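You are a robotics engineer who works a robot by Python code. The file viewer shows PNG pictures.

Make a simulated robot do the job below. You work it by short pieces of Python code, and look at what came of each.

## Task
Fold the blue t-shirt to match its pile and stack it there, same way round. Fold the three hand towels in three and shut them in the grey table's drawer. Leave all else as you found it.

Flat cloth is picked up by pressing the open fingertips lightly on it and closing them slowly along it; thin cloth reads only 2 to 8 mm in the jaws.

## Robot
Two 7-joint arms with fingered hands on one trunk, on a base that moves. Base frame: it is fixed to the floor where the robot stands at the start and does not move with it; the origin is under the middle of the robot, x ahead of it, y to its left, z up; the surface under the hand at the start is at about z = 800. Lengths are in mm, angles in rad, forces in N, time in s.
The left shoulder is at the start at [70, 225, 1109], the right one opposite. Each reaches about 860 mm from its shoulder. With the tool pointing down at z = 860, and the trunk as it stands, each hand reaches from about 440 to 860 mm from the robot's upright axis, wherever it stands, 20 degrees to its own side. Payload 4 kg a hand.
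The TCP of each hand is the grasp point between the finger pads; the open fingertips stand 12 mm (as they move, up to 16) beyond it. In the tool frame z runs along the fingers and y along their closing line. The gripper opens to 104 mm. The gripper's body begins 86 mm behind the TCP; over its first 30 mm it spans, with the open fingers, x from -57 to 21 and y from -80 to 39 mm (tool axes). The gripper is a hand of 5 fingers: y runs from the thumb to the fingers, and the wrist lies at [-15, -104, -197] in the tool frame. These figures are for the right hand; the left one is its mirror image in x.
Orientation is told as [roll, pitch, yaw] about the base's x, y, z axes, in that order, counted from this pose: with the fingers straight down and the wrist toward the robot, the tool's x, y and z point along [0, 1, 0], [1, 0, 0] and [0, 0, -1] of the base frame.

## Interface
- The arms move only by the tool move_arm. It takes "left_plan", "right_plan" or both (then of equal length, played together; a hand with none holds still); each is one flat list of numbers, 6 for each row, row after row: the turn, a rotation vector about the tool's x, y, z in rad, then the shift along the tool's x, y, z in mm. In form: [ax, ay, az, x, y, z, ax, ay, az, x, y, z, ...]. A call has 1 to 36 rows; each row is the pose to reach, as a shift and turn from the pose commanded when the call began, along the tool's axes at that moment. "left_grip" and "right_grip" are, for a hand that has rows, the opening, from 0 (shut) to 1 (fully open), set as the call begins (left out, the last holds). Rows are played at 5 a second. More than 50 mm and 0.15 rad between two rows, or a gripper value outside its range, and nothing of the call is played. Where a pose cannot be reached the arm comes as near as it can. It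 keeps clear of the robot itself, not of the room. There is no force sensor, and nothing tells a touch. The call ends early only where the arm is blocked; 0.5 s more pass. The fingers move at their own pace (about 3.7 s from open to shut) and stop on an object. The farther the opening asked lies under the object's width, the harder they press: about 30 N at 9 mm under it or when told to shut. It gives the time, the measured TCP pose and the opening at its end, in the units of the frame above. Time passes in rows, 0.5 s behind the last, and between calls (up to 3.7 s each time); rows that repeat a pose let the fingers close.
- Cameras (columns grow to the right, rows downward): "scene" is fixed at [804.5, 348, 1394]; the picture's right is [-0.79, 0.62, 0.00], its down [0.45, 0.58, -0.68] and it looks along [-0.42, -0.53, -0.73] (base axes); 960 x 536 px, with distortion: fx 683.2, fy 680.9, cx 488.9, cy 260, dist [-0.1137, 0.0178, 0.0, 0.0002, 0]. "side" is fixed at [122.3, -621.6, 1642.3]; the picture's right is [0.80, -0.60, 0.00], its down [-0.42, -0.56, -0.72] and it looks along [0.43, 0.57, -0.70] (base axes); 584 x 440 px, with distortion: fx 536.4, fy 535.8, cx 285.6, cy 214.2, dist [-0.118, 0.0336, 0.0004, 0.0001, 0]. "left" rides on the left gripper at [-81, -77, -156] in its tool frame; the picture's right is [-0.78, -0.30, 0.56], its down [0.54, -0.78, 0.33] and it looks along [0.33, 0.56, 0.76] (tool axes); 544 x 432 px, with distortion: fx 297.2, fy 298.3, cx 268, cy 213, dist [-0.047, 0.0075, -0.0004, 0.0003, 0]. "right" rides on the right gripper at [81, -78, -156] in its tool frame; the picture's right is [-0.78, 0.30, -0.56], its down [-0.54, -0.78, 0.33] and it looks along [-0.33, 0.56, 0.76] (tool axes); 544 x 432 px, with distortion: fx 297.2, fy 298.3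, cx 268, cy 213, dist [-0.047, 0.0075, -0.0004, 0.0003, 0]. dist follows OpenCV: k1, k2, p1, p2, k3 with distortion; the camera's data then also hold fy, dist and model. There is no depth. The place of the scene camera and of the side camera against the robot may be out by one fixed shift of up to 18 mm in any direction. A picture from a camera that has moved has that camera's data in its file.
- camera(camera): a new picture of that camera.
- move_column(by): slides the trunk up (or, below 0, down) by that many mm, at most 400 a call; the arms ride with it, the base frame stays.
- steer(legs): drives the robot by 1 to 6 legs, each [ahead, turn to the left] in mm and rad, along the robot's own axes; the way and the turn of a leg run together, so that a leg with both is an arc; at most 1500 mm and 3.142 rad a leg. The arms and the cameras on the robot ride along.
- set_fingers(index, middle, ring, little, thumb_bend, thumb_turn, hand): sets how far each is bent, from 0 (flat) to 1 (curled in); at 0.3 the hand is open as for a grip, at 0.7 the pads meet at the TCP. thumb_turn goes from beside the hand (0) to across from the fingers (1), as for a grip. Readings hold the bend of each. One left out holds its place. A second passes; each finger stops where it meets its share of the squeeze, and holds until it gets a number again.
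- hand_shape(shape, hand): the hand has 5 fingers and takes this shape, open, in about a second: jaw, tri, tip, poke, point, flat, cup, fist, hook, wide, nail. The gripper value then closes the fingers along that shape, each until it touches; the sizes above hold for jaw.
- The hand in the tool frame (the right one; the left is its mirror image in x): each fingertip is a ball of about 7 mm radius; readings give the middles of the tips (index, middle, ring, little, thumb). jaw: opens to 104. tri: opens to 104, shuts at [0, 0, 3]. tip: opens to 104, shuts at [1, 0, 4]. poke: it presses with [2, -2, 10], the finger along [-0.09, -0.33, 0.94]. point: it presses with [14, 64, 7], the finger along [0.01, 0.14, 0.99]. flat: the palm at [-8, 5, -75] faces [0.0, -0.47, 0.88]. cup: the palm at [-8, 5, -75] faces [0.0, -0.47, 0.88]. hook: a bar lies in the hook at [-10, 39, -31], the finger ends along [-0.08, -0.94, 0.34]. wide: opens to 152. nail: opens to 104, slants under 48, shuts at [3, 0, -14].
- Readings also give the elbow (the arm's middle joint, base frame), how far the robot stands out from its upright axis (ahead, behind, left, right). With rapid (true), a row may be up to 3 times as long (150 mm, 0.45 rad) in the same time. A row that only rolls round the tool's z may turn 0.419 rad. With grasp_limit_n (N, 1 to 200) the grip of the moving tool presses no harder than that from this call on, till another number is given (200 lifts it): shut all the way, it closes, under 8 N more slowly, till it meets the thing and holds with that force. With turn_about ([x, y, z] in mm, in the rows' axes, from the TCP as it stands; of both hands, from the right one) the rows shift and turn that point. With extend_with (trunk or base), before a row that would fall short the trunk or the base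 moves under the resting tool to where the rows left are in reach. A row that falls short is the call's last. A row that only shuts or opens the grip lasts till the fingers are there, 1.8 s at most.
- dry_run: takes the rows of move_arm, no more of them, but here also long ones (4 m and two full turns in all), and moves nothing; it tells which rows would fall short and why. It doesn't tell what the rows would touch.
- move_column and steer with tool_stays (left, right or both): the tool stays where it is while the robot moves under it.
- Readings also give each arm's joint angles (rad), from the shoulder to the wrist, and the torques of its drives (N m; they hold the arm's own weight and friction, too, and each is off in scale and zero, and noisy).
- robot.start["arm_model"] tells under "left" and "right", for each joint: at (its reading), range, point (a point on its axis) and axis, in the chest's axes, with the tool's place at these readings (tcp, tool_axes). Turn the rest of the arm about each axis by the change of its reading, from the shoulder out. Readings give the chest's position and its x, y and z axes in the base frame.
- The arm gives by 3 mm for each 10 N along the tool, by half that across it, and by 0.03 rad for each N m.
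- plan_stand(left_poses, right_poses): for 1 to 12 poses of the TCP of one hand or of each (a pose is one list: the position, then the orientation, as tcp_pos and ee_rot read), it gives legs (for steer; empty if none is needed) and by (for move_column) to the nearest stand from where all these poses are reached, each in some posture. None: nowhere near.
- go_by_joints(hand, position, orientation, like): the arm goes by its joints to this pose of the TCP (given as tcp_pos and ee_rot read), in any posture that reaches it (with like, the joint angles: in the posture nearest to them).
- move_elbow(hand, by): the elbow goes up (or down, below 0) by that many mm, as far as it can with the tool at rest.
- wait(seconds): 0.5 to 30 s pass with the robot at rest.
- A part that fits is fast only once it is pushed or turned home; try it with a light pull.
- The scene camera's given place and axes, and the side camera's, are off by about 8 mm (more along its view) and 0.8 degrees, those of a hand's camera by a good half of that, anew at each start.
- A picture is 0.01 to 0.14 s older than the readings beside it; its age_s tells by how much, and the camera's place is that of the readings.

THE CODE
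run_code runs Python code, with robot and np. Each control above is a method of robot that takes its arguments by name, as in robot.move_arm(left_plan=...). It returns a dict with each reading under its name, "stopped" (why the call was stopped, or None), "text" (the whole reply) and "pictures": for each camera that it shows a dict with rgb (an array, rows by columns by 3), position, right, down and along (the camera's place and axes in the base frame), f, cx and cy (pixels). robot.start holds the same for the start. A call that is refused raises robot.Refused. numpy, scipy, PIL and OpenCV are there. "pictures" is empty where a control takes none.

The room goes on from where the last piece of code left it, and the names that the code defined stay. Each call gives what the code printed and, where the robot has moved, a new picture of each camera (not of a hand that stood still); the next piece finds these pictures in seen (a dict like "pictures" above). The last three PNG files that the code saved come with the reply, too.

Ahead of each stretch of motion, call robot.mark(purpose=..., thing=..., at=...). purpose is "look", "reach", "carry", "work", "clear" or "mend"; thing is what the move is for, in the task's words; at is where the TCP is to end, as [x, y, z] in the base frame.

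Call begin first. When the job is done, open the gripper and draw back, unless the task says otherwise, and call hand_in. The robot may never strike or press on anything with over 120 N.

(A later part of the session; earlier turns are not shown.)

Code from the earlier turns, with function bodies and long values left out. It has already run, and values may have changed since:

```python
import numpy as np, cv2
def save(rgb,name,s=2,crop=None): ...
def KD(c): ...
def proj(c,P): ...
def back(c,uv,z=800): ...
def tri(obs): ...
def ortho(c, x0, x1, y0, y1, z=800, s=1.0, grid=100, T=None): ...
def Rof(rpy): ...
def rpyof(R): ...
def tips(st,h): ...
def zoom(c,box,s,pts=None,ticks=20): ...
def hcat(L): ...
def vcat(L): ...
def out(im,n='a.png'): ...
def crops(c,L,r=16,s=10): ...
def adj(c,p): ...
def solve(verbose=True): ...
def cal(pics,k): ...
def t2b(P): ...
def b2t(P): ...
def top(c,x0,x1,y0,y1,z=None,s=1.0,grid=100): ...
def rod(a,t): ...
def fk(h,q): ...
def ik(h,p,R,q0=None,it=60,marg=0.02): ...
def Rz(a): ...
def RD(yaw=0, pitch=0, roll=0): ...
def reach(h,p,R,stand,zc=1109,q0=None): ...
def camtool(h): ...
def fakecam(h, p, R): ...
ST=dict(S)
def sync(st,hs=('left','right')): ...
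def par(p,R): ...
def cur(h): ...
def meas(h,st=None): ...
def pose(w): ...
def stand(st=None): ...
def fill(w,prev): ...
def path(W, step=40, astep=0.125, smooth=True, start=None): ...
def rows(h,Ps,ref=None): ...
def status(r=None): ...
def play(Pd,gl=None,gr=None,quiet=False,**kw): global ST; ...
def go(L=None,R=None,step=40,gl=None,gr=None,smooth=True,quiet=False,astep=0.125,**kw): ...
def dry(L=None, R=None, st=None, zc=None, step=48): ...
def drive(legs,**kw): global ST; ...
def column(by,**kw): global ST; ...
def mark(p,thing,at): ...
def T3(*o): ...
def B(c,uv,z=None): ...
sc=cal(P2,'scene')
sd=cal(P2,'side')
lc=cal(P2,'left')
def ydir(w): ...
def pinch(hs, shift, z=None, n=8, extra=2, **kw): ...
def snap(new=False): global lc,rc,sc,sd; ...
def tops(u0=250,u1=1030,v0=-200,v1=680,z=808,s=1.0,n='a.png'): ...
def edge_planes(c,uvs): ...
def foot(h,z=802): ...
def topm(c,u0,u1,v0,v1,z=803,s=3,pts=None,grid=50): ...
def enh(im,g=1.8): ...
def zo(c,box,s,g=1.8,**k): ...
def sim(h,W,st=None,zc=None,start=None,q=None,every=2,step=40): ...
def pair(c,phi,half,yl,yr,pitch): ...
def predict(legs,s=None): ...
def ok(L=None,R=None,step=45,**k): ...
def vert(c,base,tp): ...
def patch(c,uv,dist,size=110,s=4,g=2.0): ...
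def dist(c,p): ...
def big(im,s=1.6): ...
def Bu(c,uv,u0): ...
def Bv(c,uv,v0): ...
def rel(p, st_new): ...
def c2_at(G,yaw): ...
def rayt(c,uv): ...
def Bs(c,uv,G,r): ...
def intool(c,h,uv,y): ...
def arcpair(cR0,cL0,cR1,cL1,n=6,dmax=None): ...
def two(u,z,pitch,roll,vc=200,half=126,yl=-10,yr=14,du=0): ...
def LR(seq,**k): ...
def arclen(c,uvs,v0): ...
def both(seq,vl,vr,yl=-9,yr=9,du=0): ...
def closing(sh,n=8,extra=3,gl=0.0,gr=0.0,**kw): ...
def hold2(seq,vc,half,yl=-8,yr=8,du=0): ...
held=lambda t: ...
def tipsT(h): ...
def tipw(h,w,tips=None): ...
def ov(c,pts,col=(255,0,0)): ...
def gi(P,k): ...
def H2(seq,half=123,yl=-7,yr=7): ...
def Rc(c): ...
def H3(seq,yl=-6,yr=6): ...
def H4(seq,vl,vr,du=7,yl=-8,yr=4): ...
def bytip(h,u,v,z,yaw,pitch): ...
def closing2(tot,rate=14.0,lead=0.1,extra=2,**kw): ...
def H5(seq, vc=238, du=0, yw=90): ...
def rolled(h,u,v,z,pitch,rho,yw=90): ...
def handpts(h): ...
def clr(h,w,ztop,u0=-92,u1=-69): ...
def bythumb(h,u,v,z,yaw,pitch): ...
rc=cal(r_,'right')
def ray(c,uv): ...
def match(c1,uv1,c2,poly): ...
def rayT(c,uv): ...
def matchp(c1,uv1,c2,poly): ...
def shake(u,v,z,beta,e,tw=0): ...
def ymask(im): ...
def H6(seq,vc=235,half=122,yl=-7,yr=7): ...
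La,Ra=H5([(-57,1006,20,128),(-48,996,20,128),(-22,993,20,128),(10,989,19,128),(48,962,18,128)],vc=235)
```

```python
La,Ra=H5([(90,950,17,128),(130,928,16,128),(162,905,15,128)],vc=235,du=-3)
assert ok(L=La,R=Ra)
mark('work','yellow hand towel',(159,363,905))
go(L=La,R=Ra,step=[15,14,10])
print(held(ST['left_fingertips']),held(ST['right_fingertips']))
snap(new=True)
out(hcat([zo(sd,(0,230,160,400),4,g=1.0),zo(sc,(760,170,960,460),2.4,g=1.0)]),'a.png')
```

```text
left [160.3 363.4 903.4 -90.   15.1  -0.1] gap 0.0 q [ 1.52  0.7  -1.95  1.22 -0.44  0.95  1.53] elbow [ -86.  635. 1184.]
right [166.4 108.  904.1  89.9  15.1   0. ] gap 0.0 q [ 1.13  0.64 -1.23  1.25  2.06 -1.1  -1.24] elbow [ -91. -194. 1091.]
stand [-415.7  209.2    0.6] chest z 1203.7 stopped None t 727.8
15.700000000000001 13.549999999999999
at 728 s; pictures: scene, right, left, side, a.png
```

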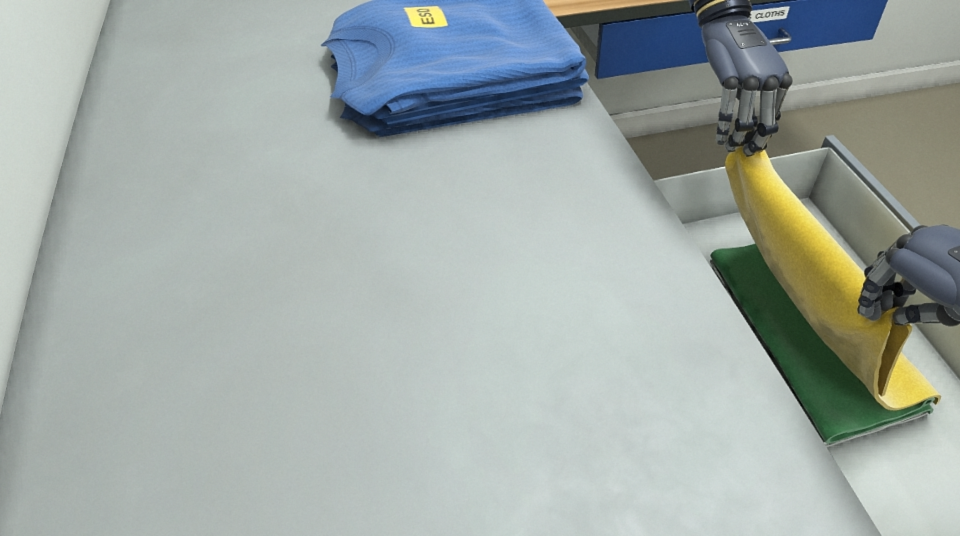

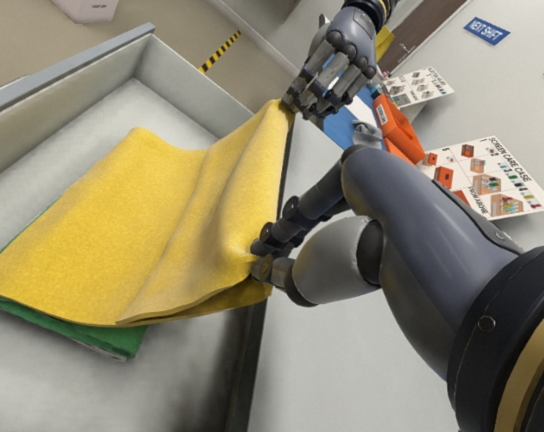

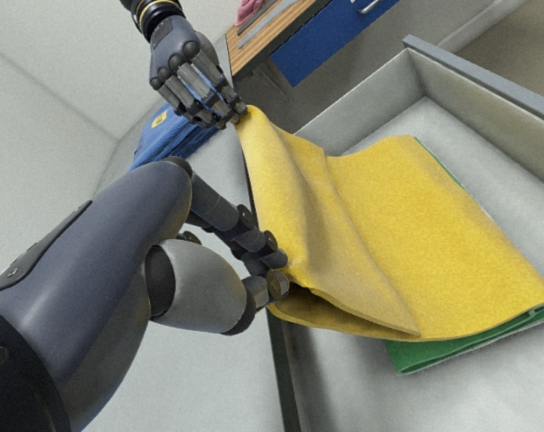

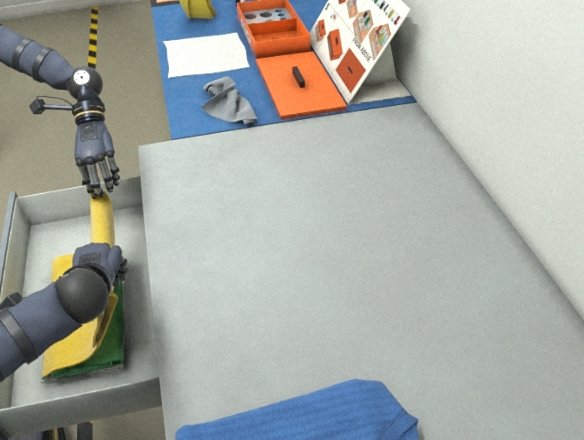

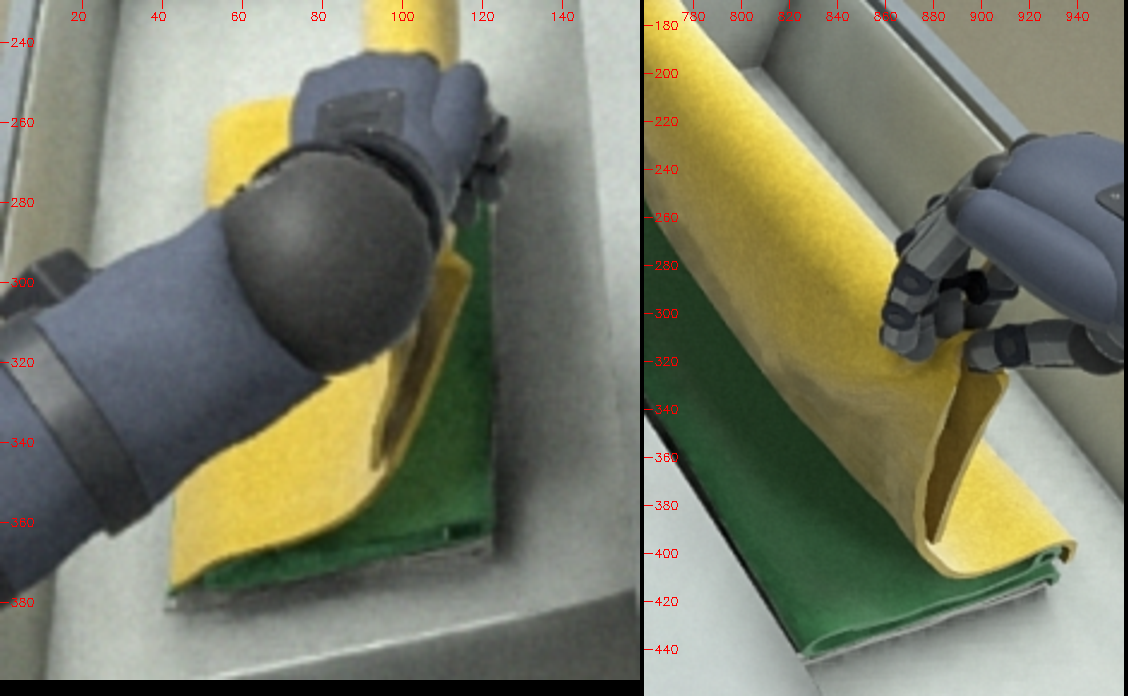

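```python
snap(new=True)
out(hcat([zo(sd,(30,335,110,395),8,g=1.0,ticks=10),zo(sc,(865,370,960,430),8,g=1.0,ticks=10)]),'a.png')
out(hcat([top(lc,-60,200,40,430,z=705,s=1.8,grid=50),top(rc,-60,200,40,430,z=705,s=1.8,grid=50)]),'b.png')
print([Bv(sd,np.array(p,float),86).round(0).tolist() for p in [(42.5,377),(53,369),(70,364),(85,358),(95,348),(104,330)]])
print([Bv(sc,np.array(p,float),384).round(0).tolist() for p in [(936,403),(938,397),(930,396),(910,404),(890,409),(878,400),(875,380)]])
```

```text
[[-7.0, 86.0, 689.0], [21.0, 86.0, 710.0], [56.0, 86.0, 715.0], [88.0, 86.0, 725.0], [115.0, 86.0, 752.0], [146.0, 86.0, 803.0]]
[[8.0, 384.0, 696.0], [16.0, 384.0, 713.0], [34.0, 384.0, 725.0], [61.0, 384.0, 720.0], [91.0, 384.0, 725.0], [126.0, 384.0, 761.0], [157.0, 384.0, 814.0]]
at 728 s; pictures: a.png, b.png
```

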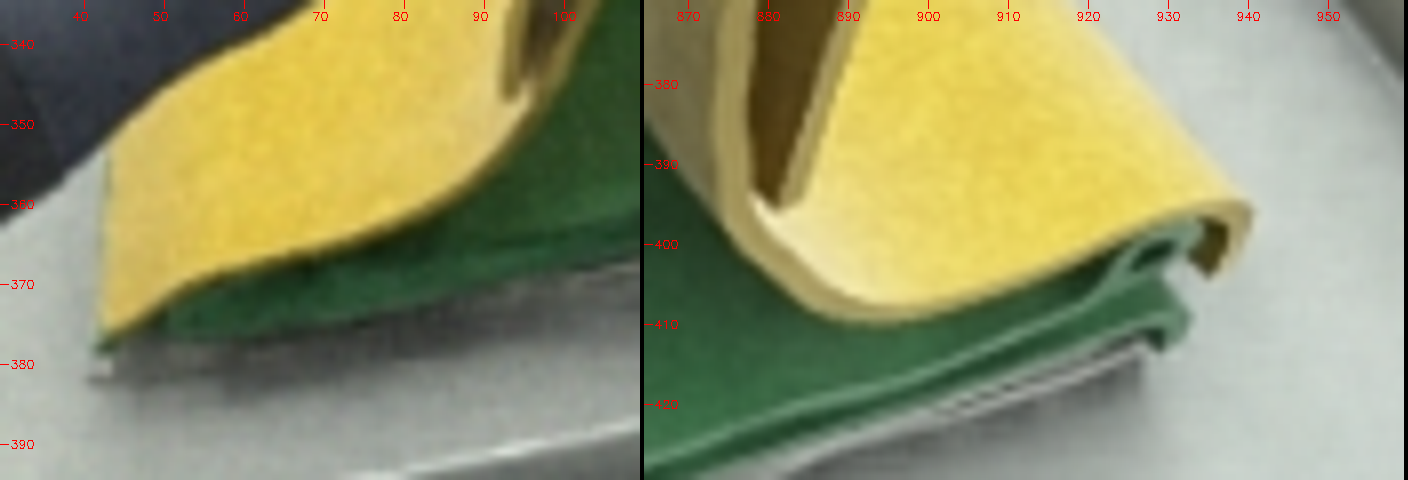

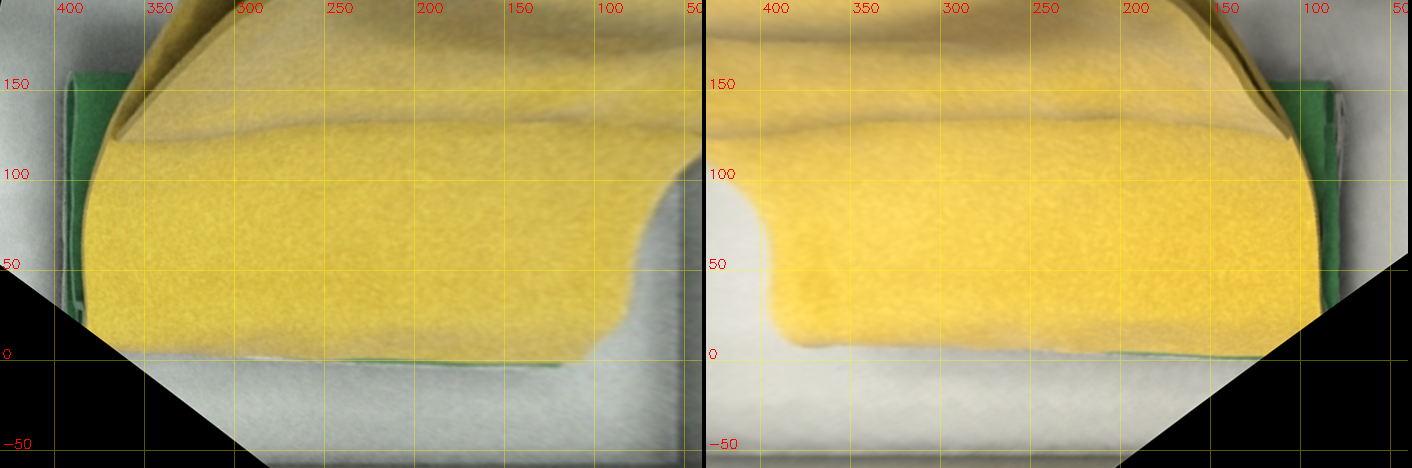

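```python
La,Ra=H5([(155,882,14,128),(136,861,13,128)],vc=235,du=1)
assert ok(L=La,R=Ra)
mark('work','yellow hand towel',(137,363,861))
go(L=La,R=Ra,step=[14,12])
print(held(ST['left_fingertips']),held(ST['right_fingertips']))
snap(new=True)
out(hcat([zo(sd,(20,230,160,400),4,g=1.0),zo(sc,(800,300,960,460),4.2,g=1.0)]),'a.png')
```

```text
left [137.6 362.7 860.3 -90.1  13.2  -0.1] gap 0.0 q [ 1.47  0.71 -1.98  1.28 -0.47  0.86  1.51] elbow [ -91.  640. 1169.]
right [136.  107.3 859.8  89.8  13.2   0. ] gap 0.0 q [ 1.06  0.68 -1.28  1.34  2.02 -1.   -1.24] elbow [-106. -206. 1078.]
stand [-415.7  209.2    0.6] chest z 1204.6 stopped None t 729.9
15.700000000000001 13.549999999999999
at 731 s; pictures: scene, right, left, side, a.png
```

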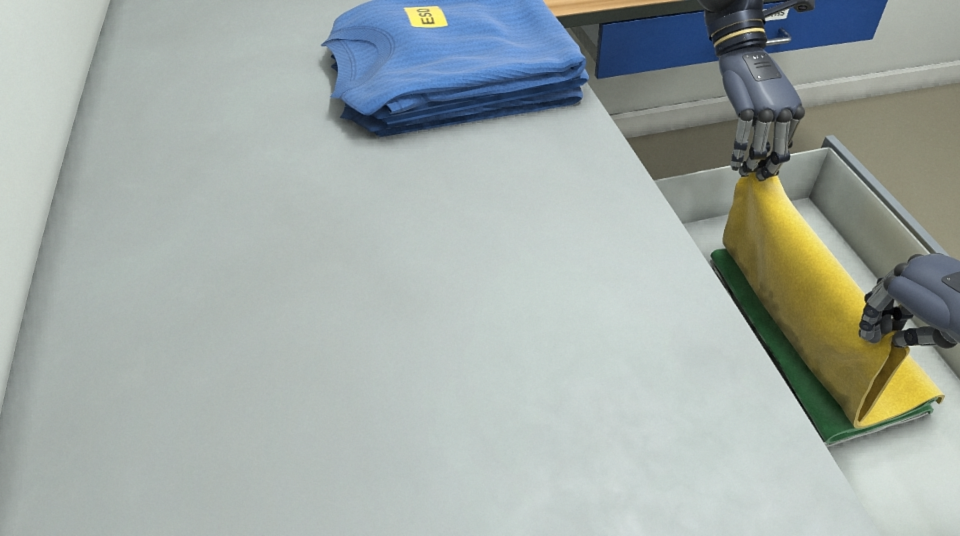

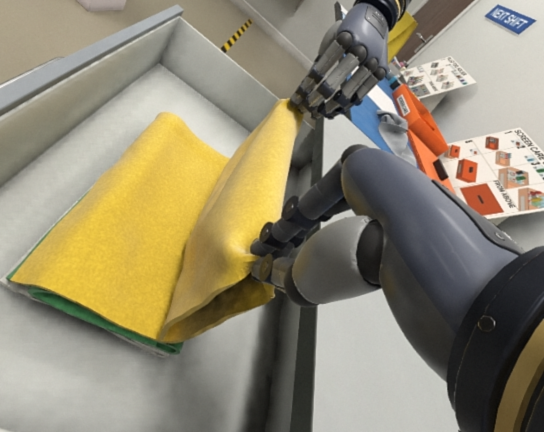

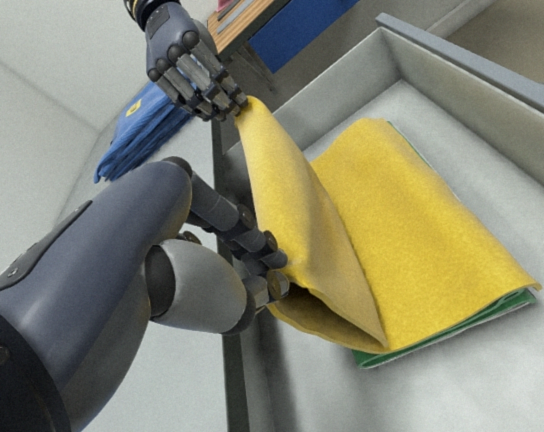

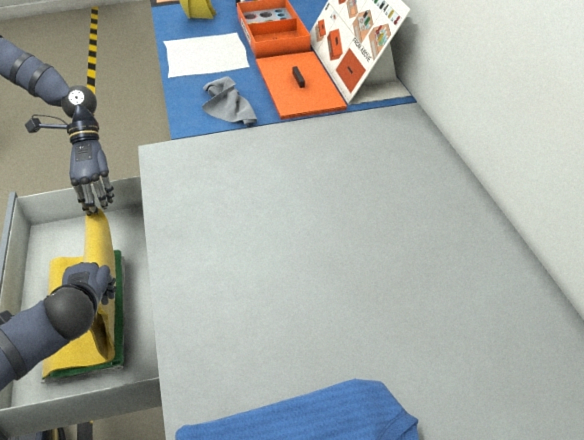

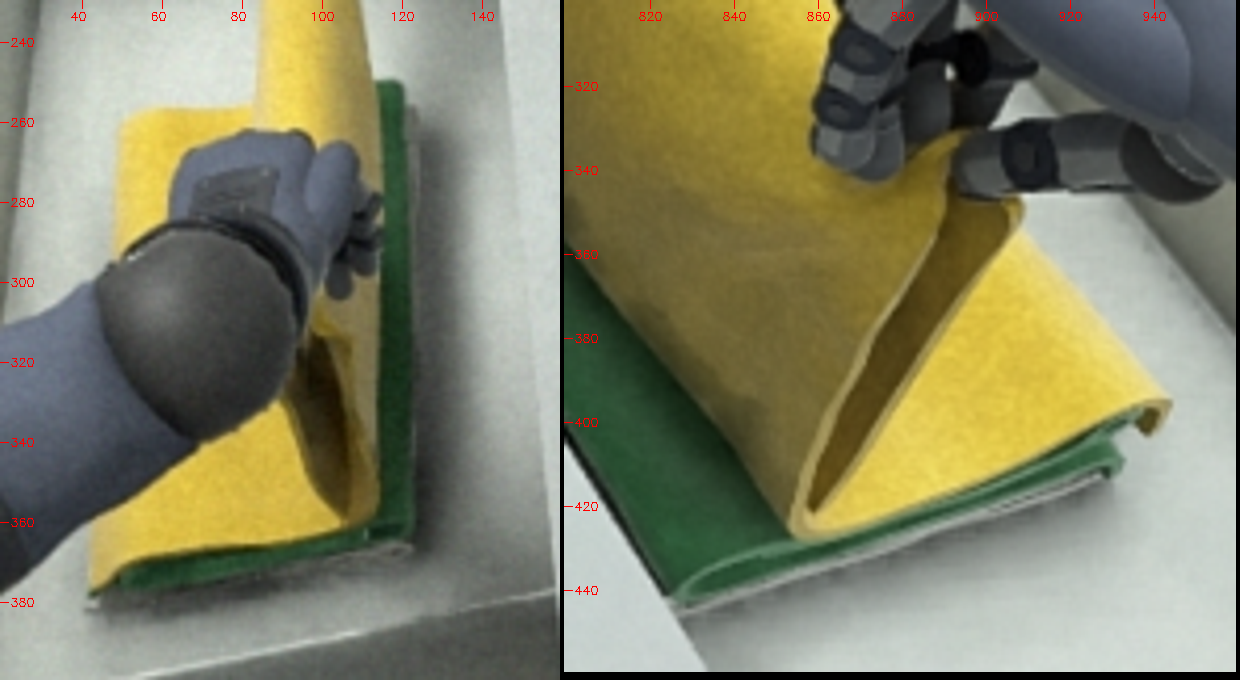

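```python
print('flap hem L'); T3((sc,(859,421)),(lc,(386,347)))
print('flap hem R'); T3((sd,(105.5,358)),(rc,(159,342)))
print('hem L apex'); T3((sc,(943,395)),(lc,(541,287)))
seqD=[(133,848,12,128,6),(115,833,10,128,16),(78,806,8,128,28),(42,778,6,128,38),(17,757,4,128,46)]
La,Ra=H5(seqD,vc=235,du=2)
print(ok(L=La,R=Ra,v=1))
for l,r in zip(La,Ra): print([round(x) for x in (clr('left',l,767,-93,-73),clr('right',r,767,-93,-73))], tipw('left',l).round().tolist())
for s in [(19,759,4,144,46),(22,775,4,146,44),(36,825,6,148,33),(60,900,10,150,15)]:
    l,r=H5([s],vc=235,du=2); print(s,round(clr('left',l[0],767,-93,-73)),round(clr('right',r[0],767,-93,-73)))
```

```text
flap hem L
[125.6 383.5 711.2] [2.3 2.3]
flap hem R
[127.1  80.  720.4] [0.2 0.2]
hem L apex
[ -2.4 384.1 701.4] [4.6 4.6]
dry: 7 rows; every row is in reach
True
[195, 191] [[129.0, 356.0, 844.0], [144.0, 355.0, 847.0], [163.0, 364.0, 850.0], [176.0, 366.0, 864.0], [136.0, 372.0, 844.0]]
[166, 163] [[112.0, 356.0, 828.0], [126.0, 356.0, 833.0], [144.0, 364.0, 840.0], [154.0, 366.0, 856.0], [118.0, 372.0, 829.0]]
[102, 102] [[76.0, 356.0, 799.0], [89.0, 356.0, 808.0], [105.0, 365.0, 818.0], [112.0, 366.0, 836.0], [82.0, 372.0, 803.0]]
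[55, 57] [[42.0, 357.0, 771.0], [53.0, 356.0, 781.0], [66.0, 365.0, 794.0], [70.0, 366.0, 813.0], [46.0, 372.0, 776.0]]
[29, 27] [[18.0, 357.0, 749.0], [28.0, 356.0, 761.0], [39.0, 364.0, 776.0], [40.0, 365.0, 795.0], [21.0, 372.0, 755.0]]
(19, 759, 4, 144, 46) 32 30
(22, 775, 4, 146, 44) 48 45
(36, 825, 6, 148, 33) 97 94
(60, 900, 10, 150, 15) 160 158
at 731 s; pictures: scene, side
```

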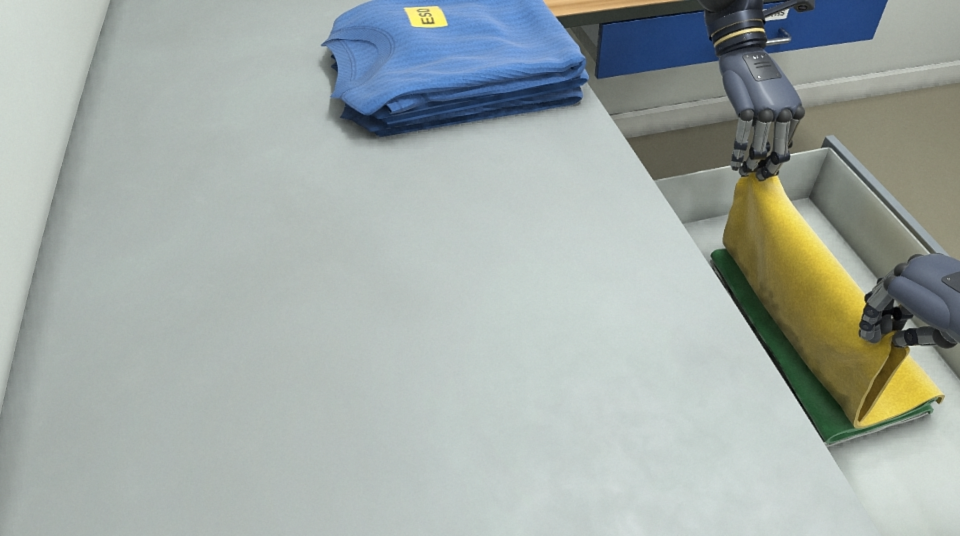

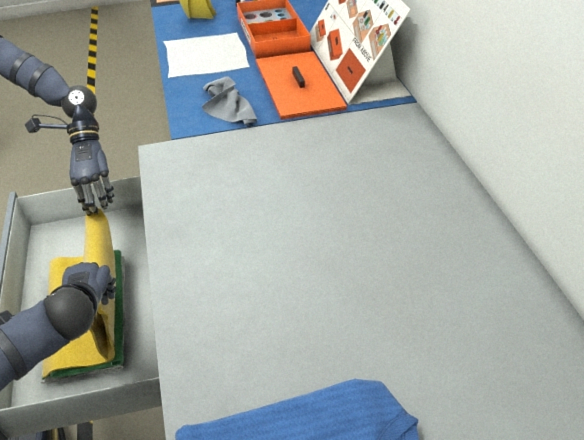

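```python
seqD=[(133,848,12,128,6),(114,833,10,128,16),(76,806,8,128,28),(39,777,6,128,38),(13,756,4,128,46)]
La,Ra=H5(seqD,vc=235,du=0)
assert ok(L=La,R=Ra)
mark('work','yellow hand towel',(13,363,756))
go(L=La,R=Ra,step=[14,18,20,18,12],astep=0.1)
print(held(ST['left_fingertips']),held(ST['right_fingertips']))
snap(new=True)
out(hcat([zo(sd,(0,230,140,400),4,g=1.0),zo(sc,(800,300,960,460),4.2,g=1.0)]),'a.png')
```

```text
left [ 14.  362.3 756.1 -90.1   4.   45.8] gap 0.0 q [ 1.14  0.96 -2.19  1.97 -0.97 -0.47  1.1 ] elbow [-173.  698. 1109.]
right [ 14.3 108.5 755.9  89.9   4.3 -45.7] gap 0.0 q [ 0.2   0.86 -1.02  1.99  0.19 -0.34 -0.51] elbow [-288. -252.  981.]
stand [-415.7  209.2    0.6] chest z 1204.2 stopped None t 734.0
14.35 14.6
at 734 s; pictures: scene, right, left, side, a.png
```

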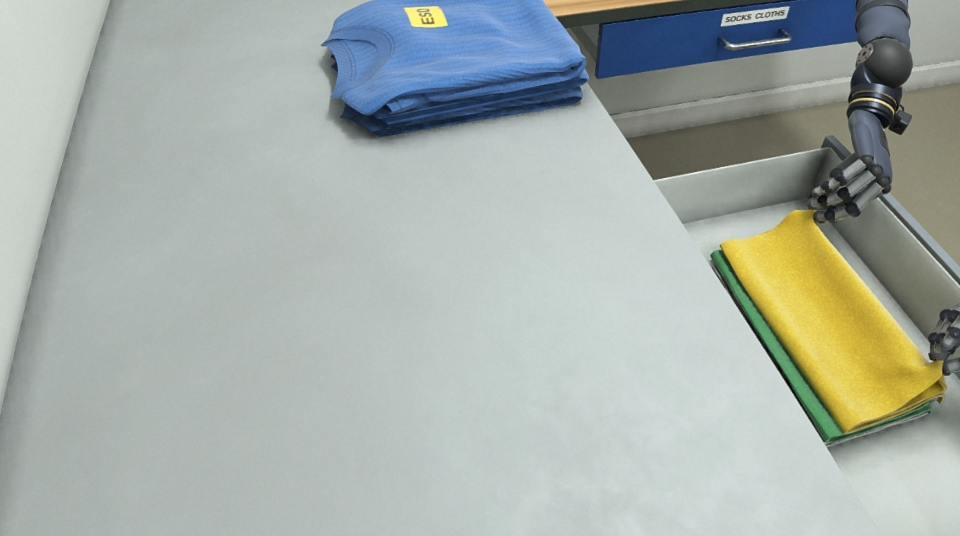

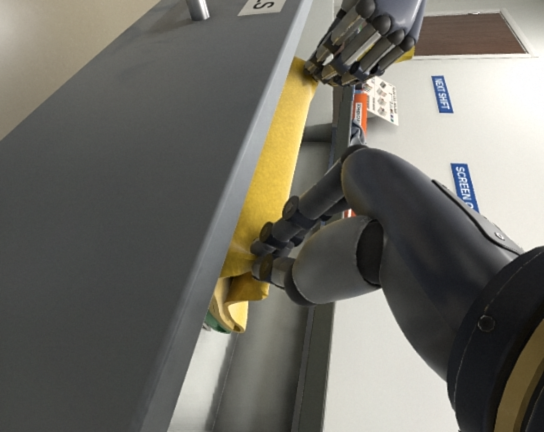

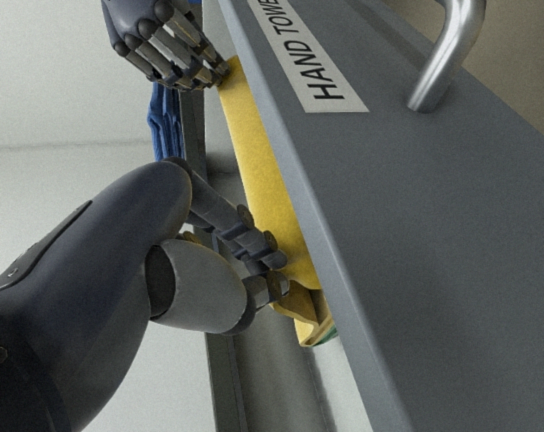

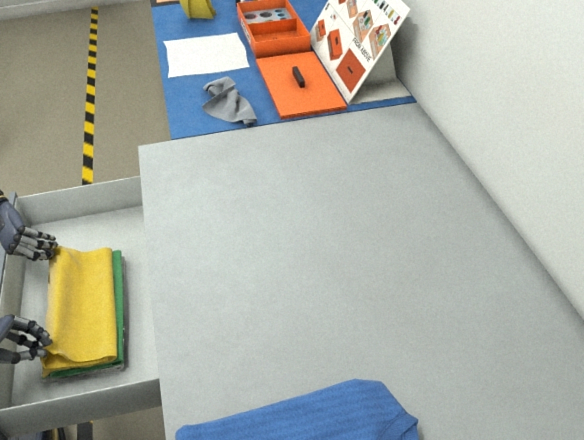

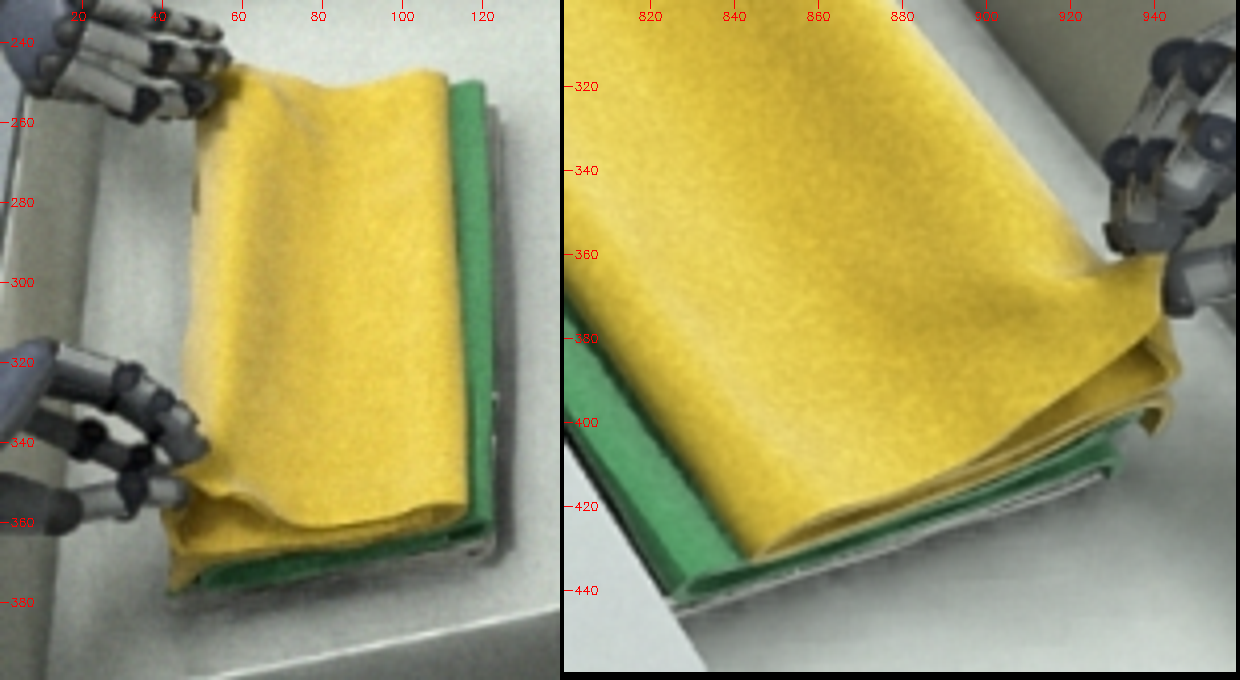

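```python
L1,R1=H5([(13,757,4,136,46),(13,758,4,145,46)],vc=235)
L2,R2=H5([(15,775,4,148,44),(26,825,6,150,33),(20,900,10,152,15)],vc=235)
assert ok(L=L1+L2,R=R1+R2)
mark('clear','yellow hand towel',(20,387,900))
go(L=L1,R=R1,gl=0.3,gr=0.3,step=3,quiet=True)
go(L=L2,R=R2,step=[12,25,35])
snap(new=True)
out(hcat([zo(sd,(0,230,140,400),4,g=1.0),zo(sc,(800,300,960,460),4.2,g=1.0)]),'a.png')
```

```text
left [ 21.6 387.6 899.4 -89.8   9.9  15. ] gap 30.4 q [ 1.99  1.01 -2.56  2.04 -0.4   0.27  1.32] elbow [-174.  709. 1265.]
right [ 21.4  82.5 899.1  89.9   9.8 -15.2] gap 33.1 q [ 0.97  1.1  -1.32  2.09  1.58 -0.66 -0.85] elbow [-201. -299. 1115.]
stand [-415.8  209.1    0.6] chest z 1204.4 stopped None t 738.0
at 738 s; pictures: scene, right, left, side, a.png
```

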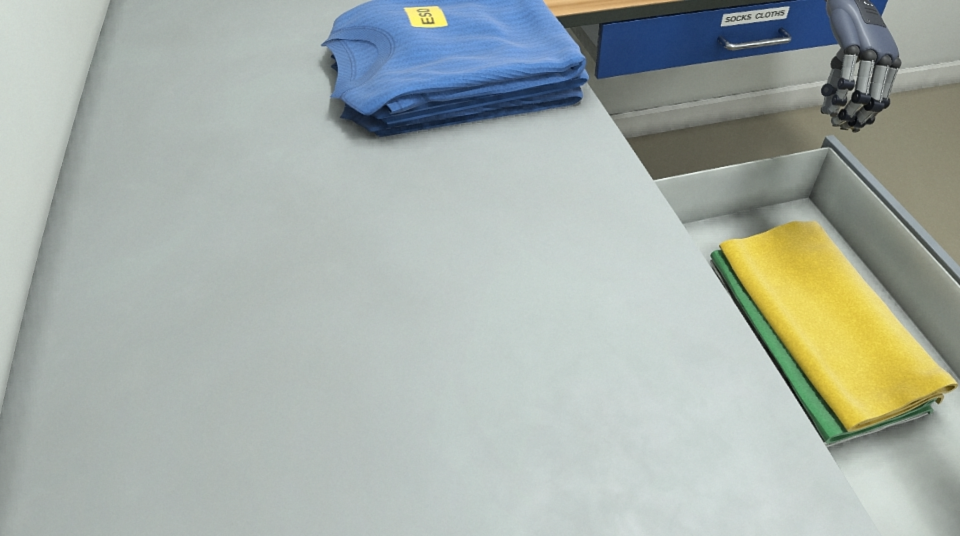

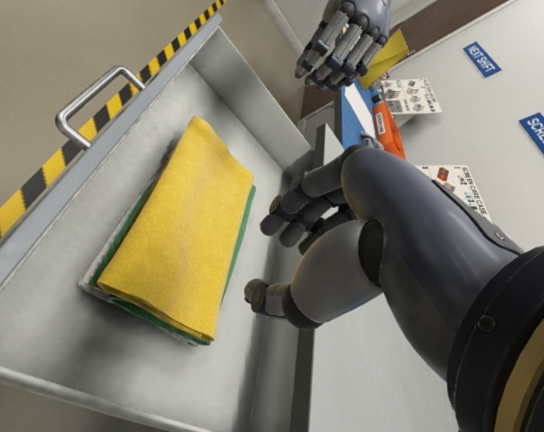

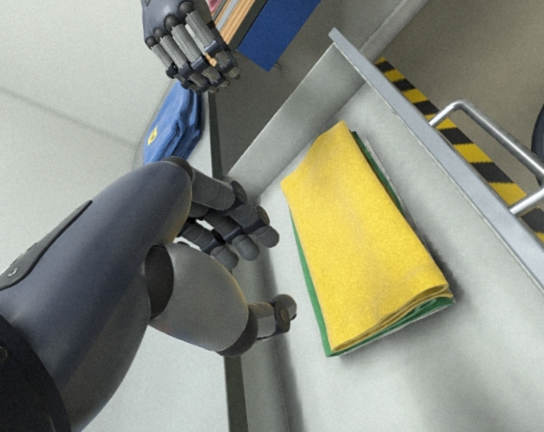

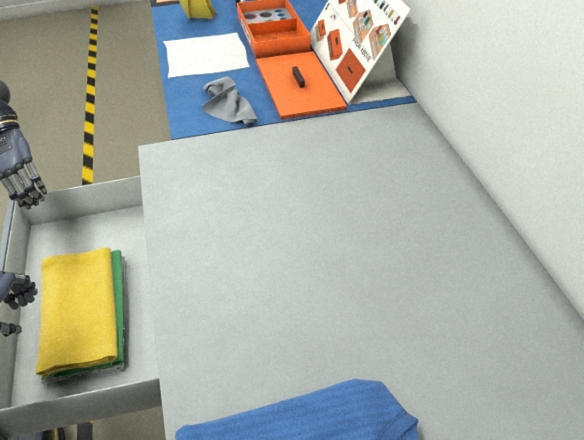

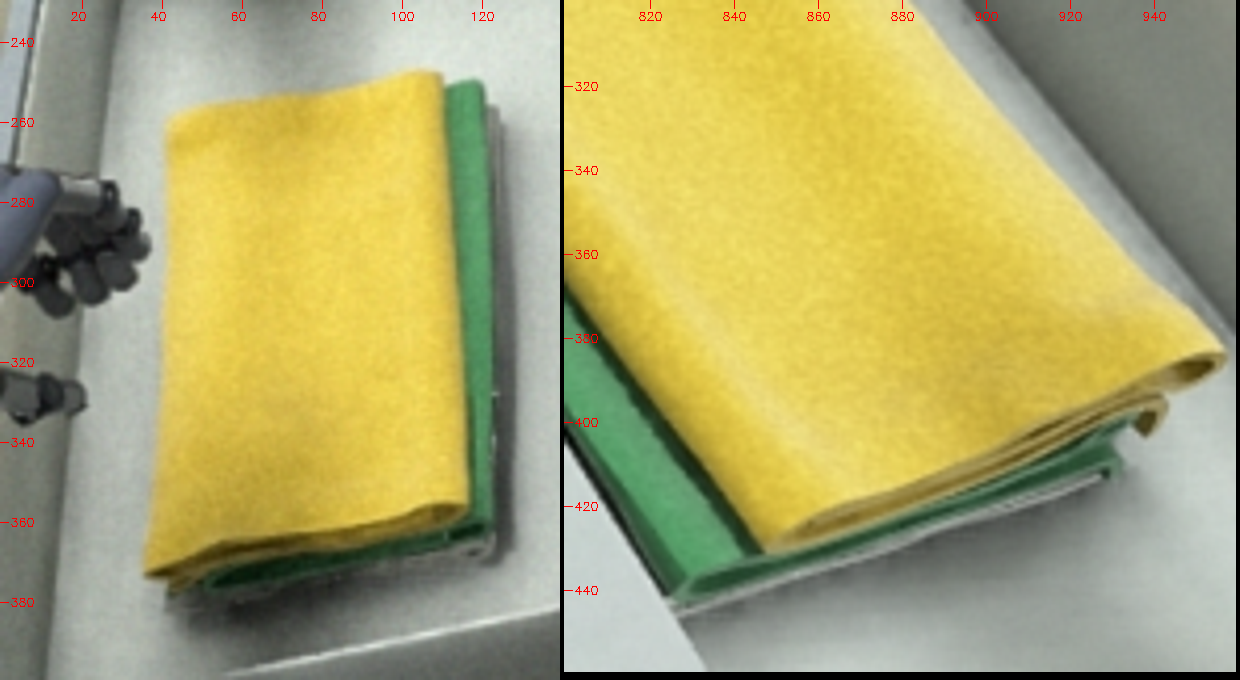

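```python
snap(new=True)
print('near L'); T3((sc,(956,384.5)),(sd,(41.5,259)),(rc,(194,117)))
print('far L'); T3((sc,(849,428)),(sd,(109,247.5)),(lc,(333,349)))
print('near R'); T3((sc,(816,221.5)),(sd,(35.5,372)),(rc,(97,284)))
print('far R'); T3((sc,(720,243)),(sd,(116,356)),(rc,(214,338)))
out(hcat([zo(lc,(270,110,470,370),2.6,g=1.0),zo(rc,(70,100,270,360),2.6,g=1.0)]),'b.png')
out(hcat([top(sc,-100,230,40,430,z=722,s=1.7,grid=50),top(sd,-100,230,40,430,z=722,s=1.7,grid=50)]),'a.png')
```

```text
near L
[-14.4 377.8 717.4] [0.4 3.  2.8]
far L
[138.9 385.6 708.5] [1.5 0.9 1.2]
near R
[-10.5  85.  711.4] [1.4 2.2 1.5]
far R
[146.5  88.3 711.9] [1.5 2.9 3.5]
at 738 s; pictures: b.png, a.png
```

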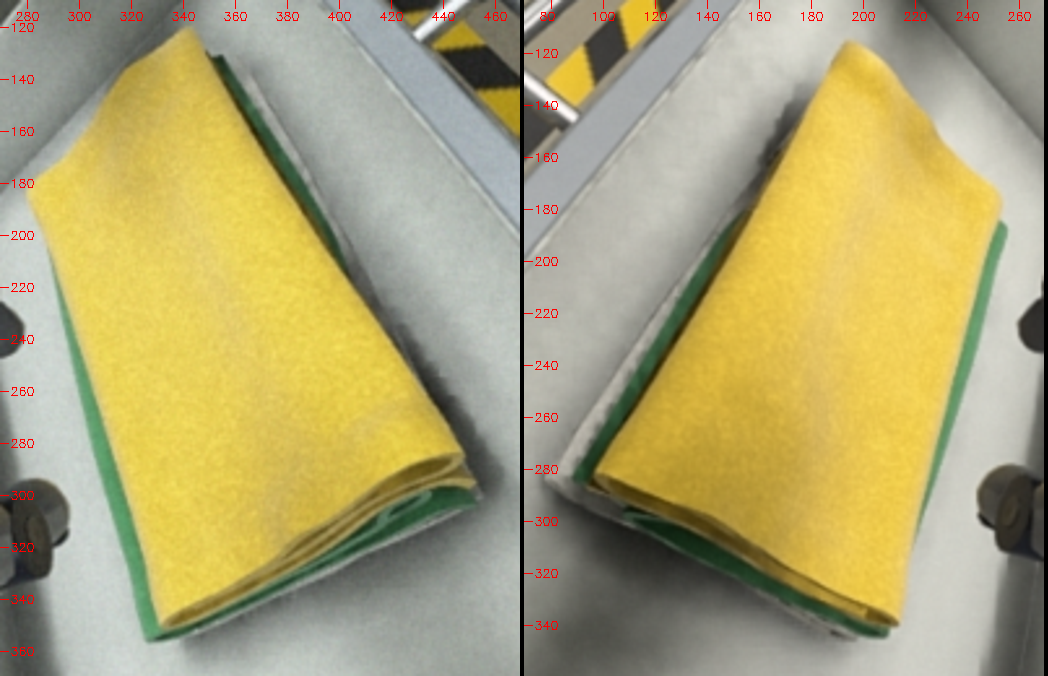

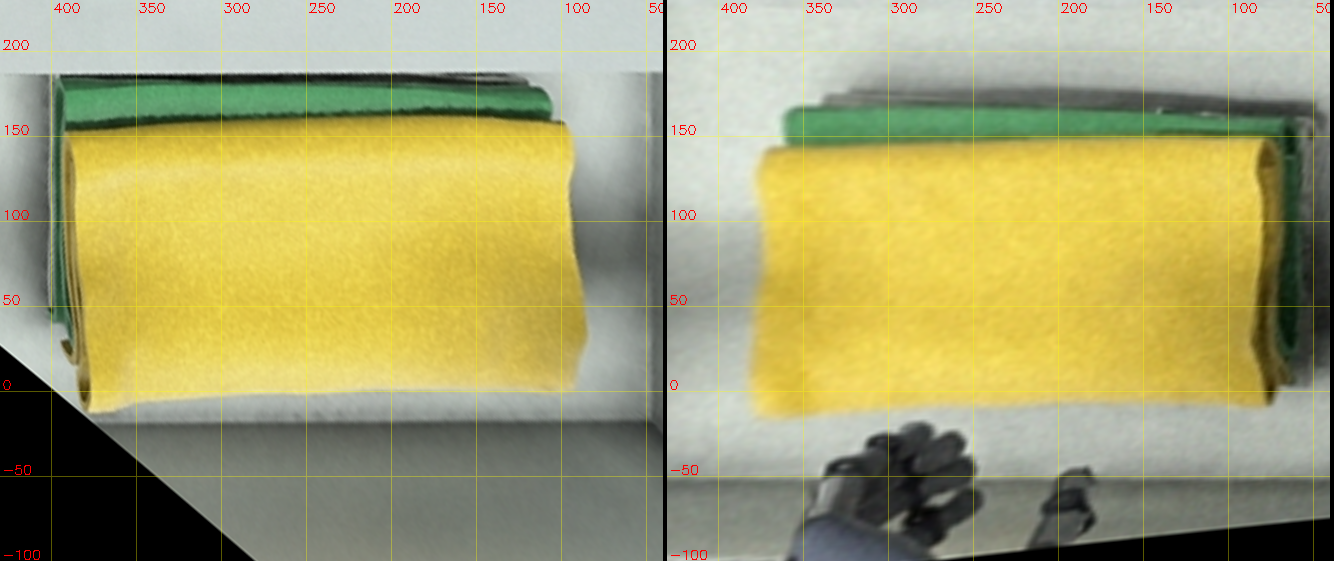

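```python
La=[(-55,398,898,-62,24,8),(-128,405,850,-28,44,2),(-142,405,770,-4,58,0),(-128,405,722,0,60,0)]
Ra=[(5,75,912,86,10,-11),(-15,66,925,80,10,-7),(-32,58,935,75,10,-3),(-40,55,940,72,10,0)]
Lp=[(0,405,720,0,60,0),(222,405,720,0,60,0)]
print(ok(L=La+Lp,R=Ra+[Ra[-1]]*2,v=1))
Pd=path({'left':La},35)
for w in Pd['left']:
    T_=tipw('left',w)
    print(w.round().tolist(), round(clr('left',w,767,-93,-73)), 'tip max u',T_[:,0].max().round(), 'min z',T_[:,2].min().round())
print({k:ST[k] for k in ST if 'out' in k or 'stands' in k})
s0=cal(robot.start['pictures'],'side')
out(zo(s0,(100,150,220,400),3.5,g=1.0),'a.png')
```

```text
dry: 22 rows; every row is in reach
True
[2.0, 390.0, 900.0, -84.0, 13.0, 13.0] 121 tip max u 41.0 min z 892.0
[-16.0, 393.0, 900.0, -77.0, 16.0, 12.0] 111 tip max u 25.0 min z 891.0
[-33.0, 395.0, 899.0, -71.0, 19.0, 10.0] 106 tip max u 9.0 min z 889.0
[-49.0, 397.0, 898.0, -64.0, 23.0, 8.0] 102 tip max u -7.0 min z 887.0
[-65.0, 399.0, 897.0, -58.0, 26.0, 7.0] 100 tip max u -24.0 min z 884.0
[-82.0, 401.0, 891.0, -51.0, 30.0, 6.0] 98 tip max u -42.0 min z 877.0
[-98.0, 403.0, 882.0, -45.0, 34.0, 5.0] 97 tip max u -61.0 min z 867.0
[-112.0, 404.0, 871.0, -39.0, 38.0, 3.0] 97 tip max u -78.0 min z 854.0
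[-123.0, 405.0, 859.0, -32.0, 41.0, 3.0] 93 tip max u -93.0 min z 841.0
[-130.0, 405.0, 846.0, -26.0, 45.0, 2.0] 87 tip max u -104.0 min z 827.0
[-135.0, 405.0, 830.0, -20.0, 49.0, 1.0] 78 tip max u -111.0 min z 811.0
[-138.0, 405.0, 812.0, -13.0, 53.0, 1.0] 68 tip max u -119.0 min z 791.0
[-141.0, 405.0, 787.0, -7.0, 56.0, 0.0] 54 tip max u -125.0 min z 766.0
[-139.0, 405.0, 754.0, -2.0, 59.0, 0.0] 34 tip max u -124.0 min z 732.0
[-128.0, 405.0, 722.0, -0.0, 60.0, 0.0] 15 tip max u -113.0 min z 700.0
{"left joints allow a turn about the tool's z of": [4.363, -0.175], "right joints allow a turn about the tool's z of": [2.618, -3.84], 'stands out': [490.0, 270.0, 580.0, 580.0]}
at 738 s; pictures: scene, side, a.png
```

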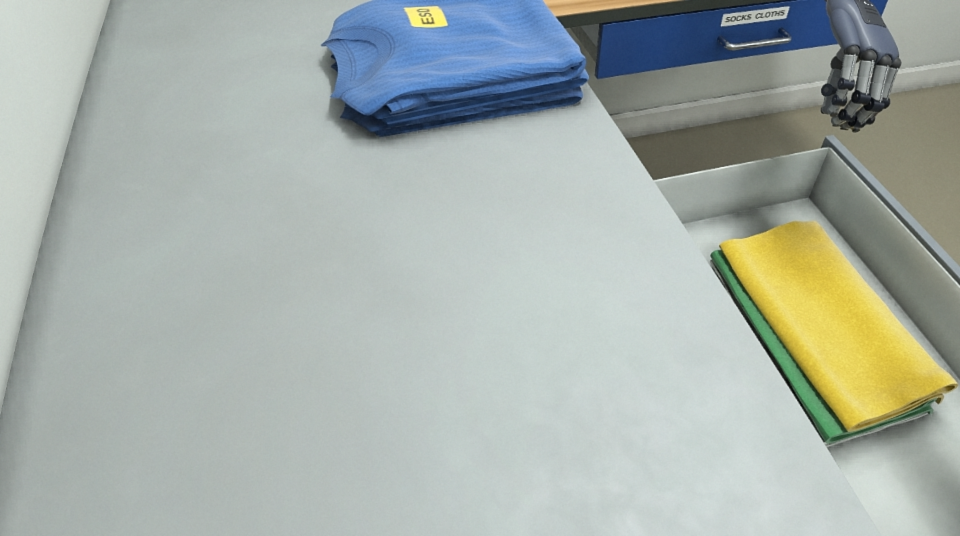

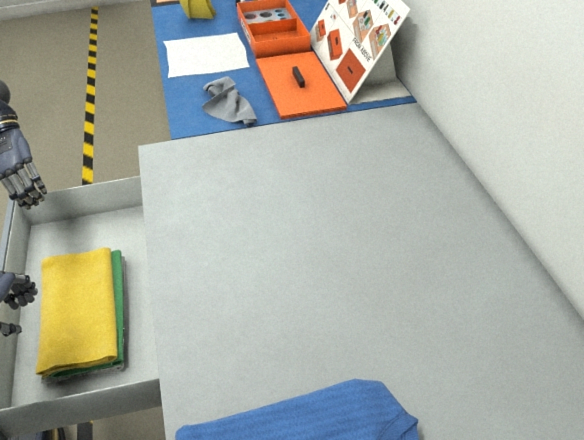

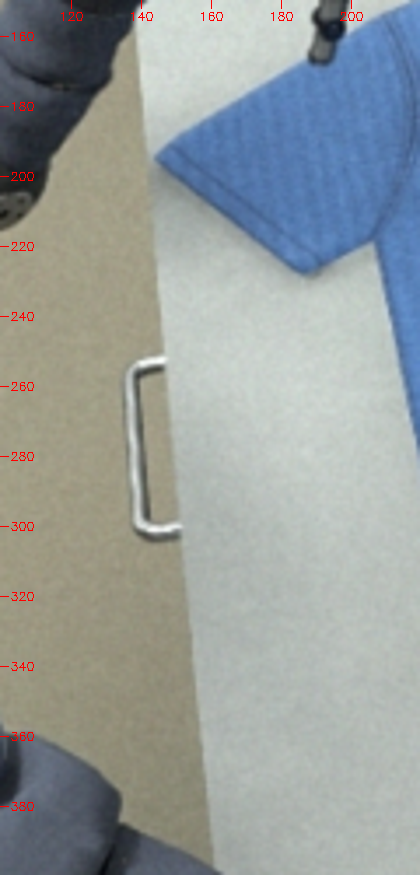

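```python
mark('reach','drawer of the grey table',(-128,405,722))
go(L=La,R=Ra,step=[40,40,32,22],gr=0.8,astep=0.13)
snap(new=True)
```

```text
left [-126.5  404.6  721.5    0.3   60.1   -0.3] gap 30.4 q [ 0.12  0.73 -1.75  1.6  -1.58 -1.75  2.27] elbow [-322.  640.  947.]
right [-38.3  54.7 939.2  71.7   9.9   0.1] gap 82.7 q [ 1.    1.31 -1.28  2.3   1.58 -0.69 -0.41] elbow [-251. -328. 1153.]
stand [-415.7  209.2    0.6] chest z 1204.8 stopped None t 741.5
at 742 s; pictures: scene, right, left, side
```

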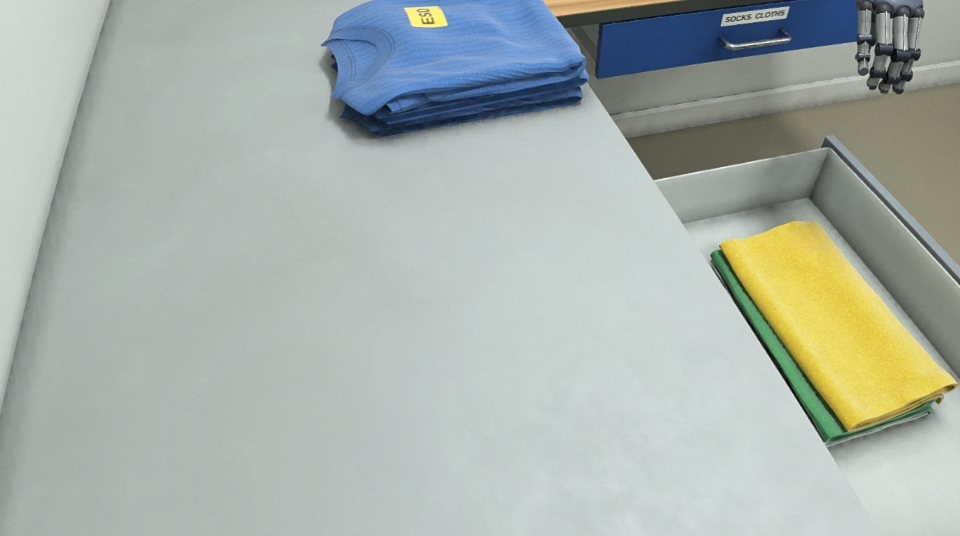

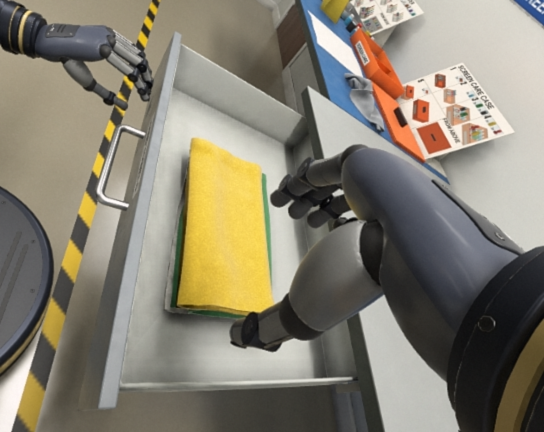

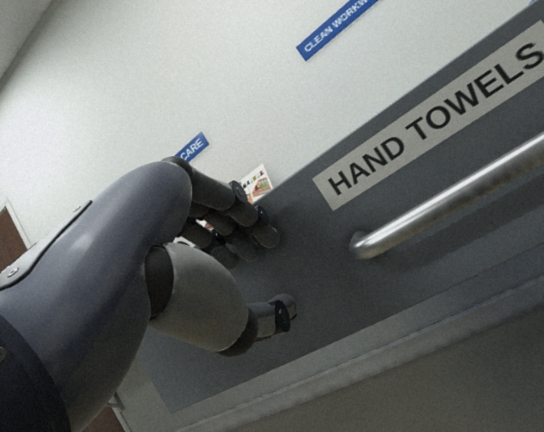

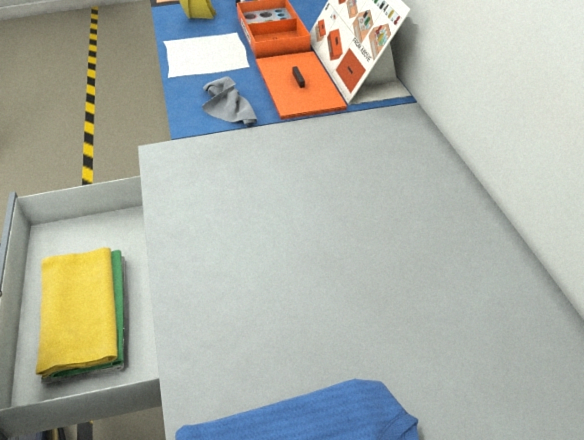

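```python
Lp=[(-114,405,706,0,60,0),(-95,405,702,0,60,0),(-50,405,702,0,60,0),(150,405,702,0,60,0),(198,405,702,0,60,0),(218,405,702,0,60,0)]
assert ok(L=Lp)
mark('work','drawer of the grey table',(218,405,702))
go(L=Lp,step=[12,9,16,24,14,6])
print(ST['left_fingertips']); print(tipw('left',meas('left')).round(1))
snap(new=True)
out(hcat([zo(s0,(110,230,180,320),7,g=1.0,ticks=10),zo(sd,(110,230,180,320),7,g=1.0,ticks=10)]),'a.png')
```

```text
left [218.2 404.7 701.4   0.2  60.1  -0.2] gap 31.9 q [ 0.6   0.36 -1.56  0.82 -1.36 -1.13  2.64] elbow [-170.  535.  945.]
right [-38.5  54.7 939.4  71.7   9.9   0. ] gap 82.7 q [ 1.    1.31 -1.28  2.3   1.58 -0.69 -0.41] elbow [-251. -328. 1152.]
stand [-415.7  209.2    0.6] chest z 1204.4 stopped None t 746.3
[[-6.1, 21.8, 4.4], [11.1, 22.4, 4.9], [26.9, 23.0, 0.4], [41.5, 25.0, -12.2], [0.0, -24.3, 2.4]]
[[232.9 398.6 718.1]
 [233.6 415.8 718.4]
 [230.  431.6 721.1]
 [220.  446.3 729.1]
 [208.1 404.7 679.1]]
at 746 s; pictures: scene, left, side, a.png
```

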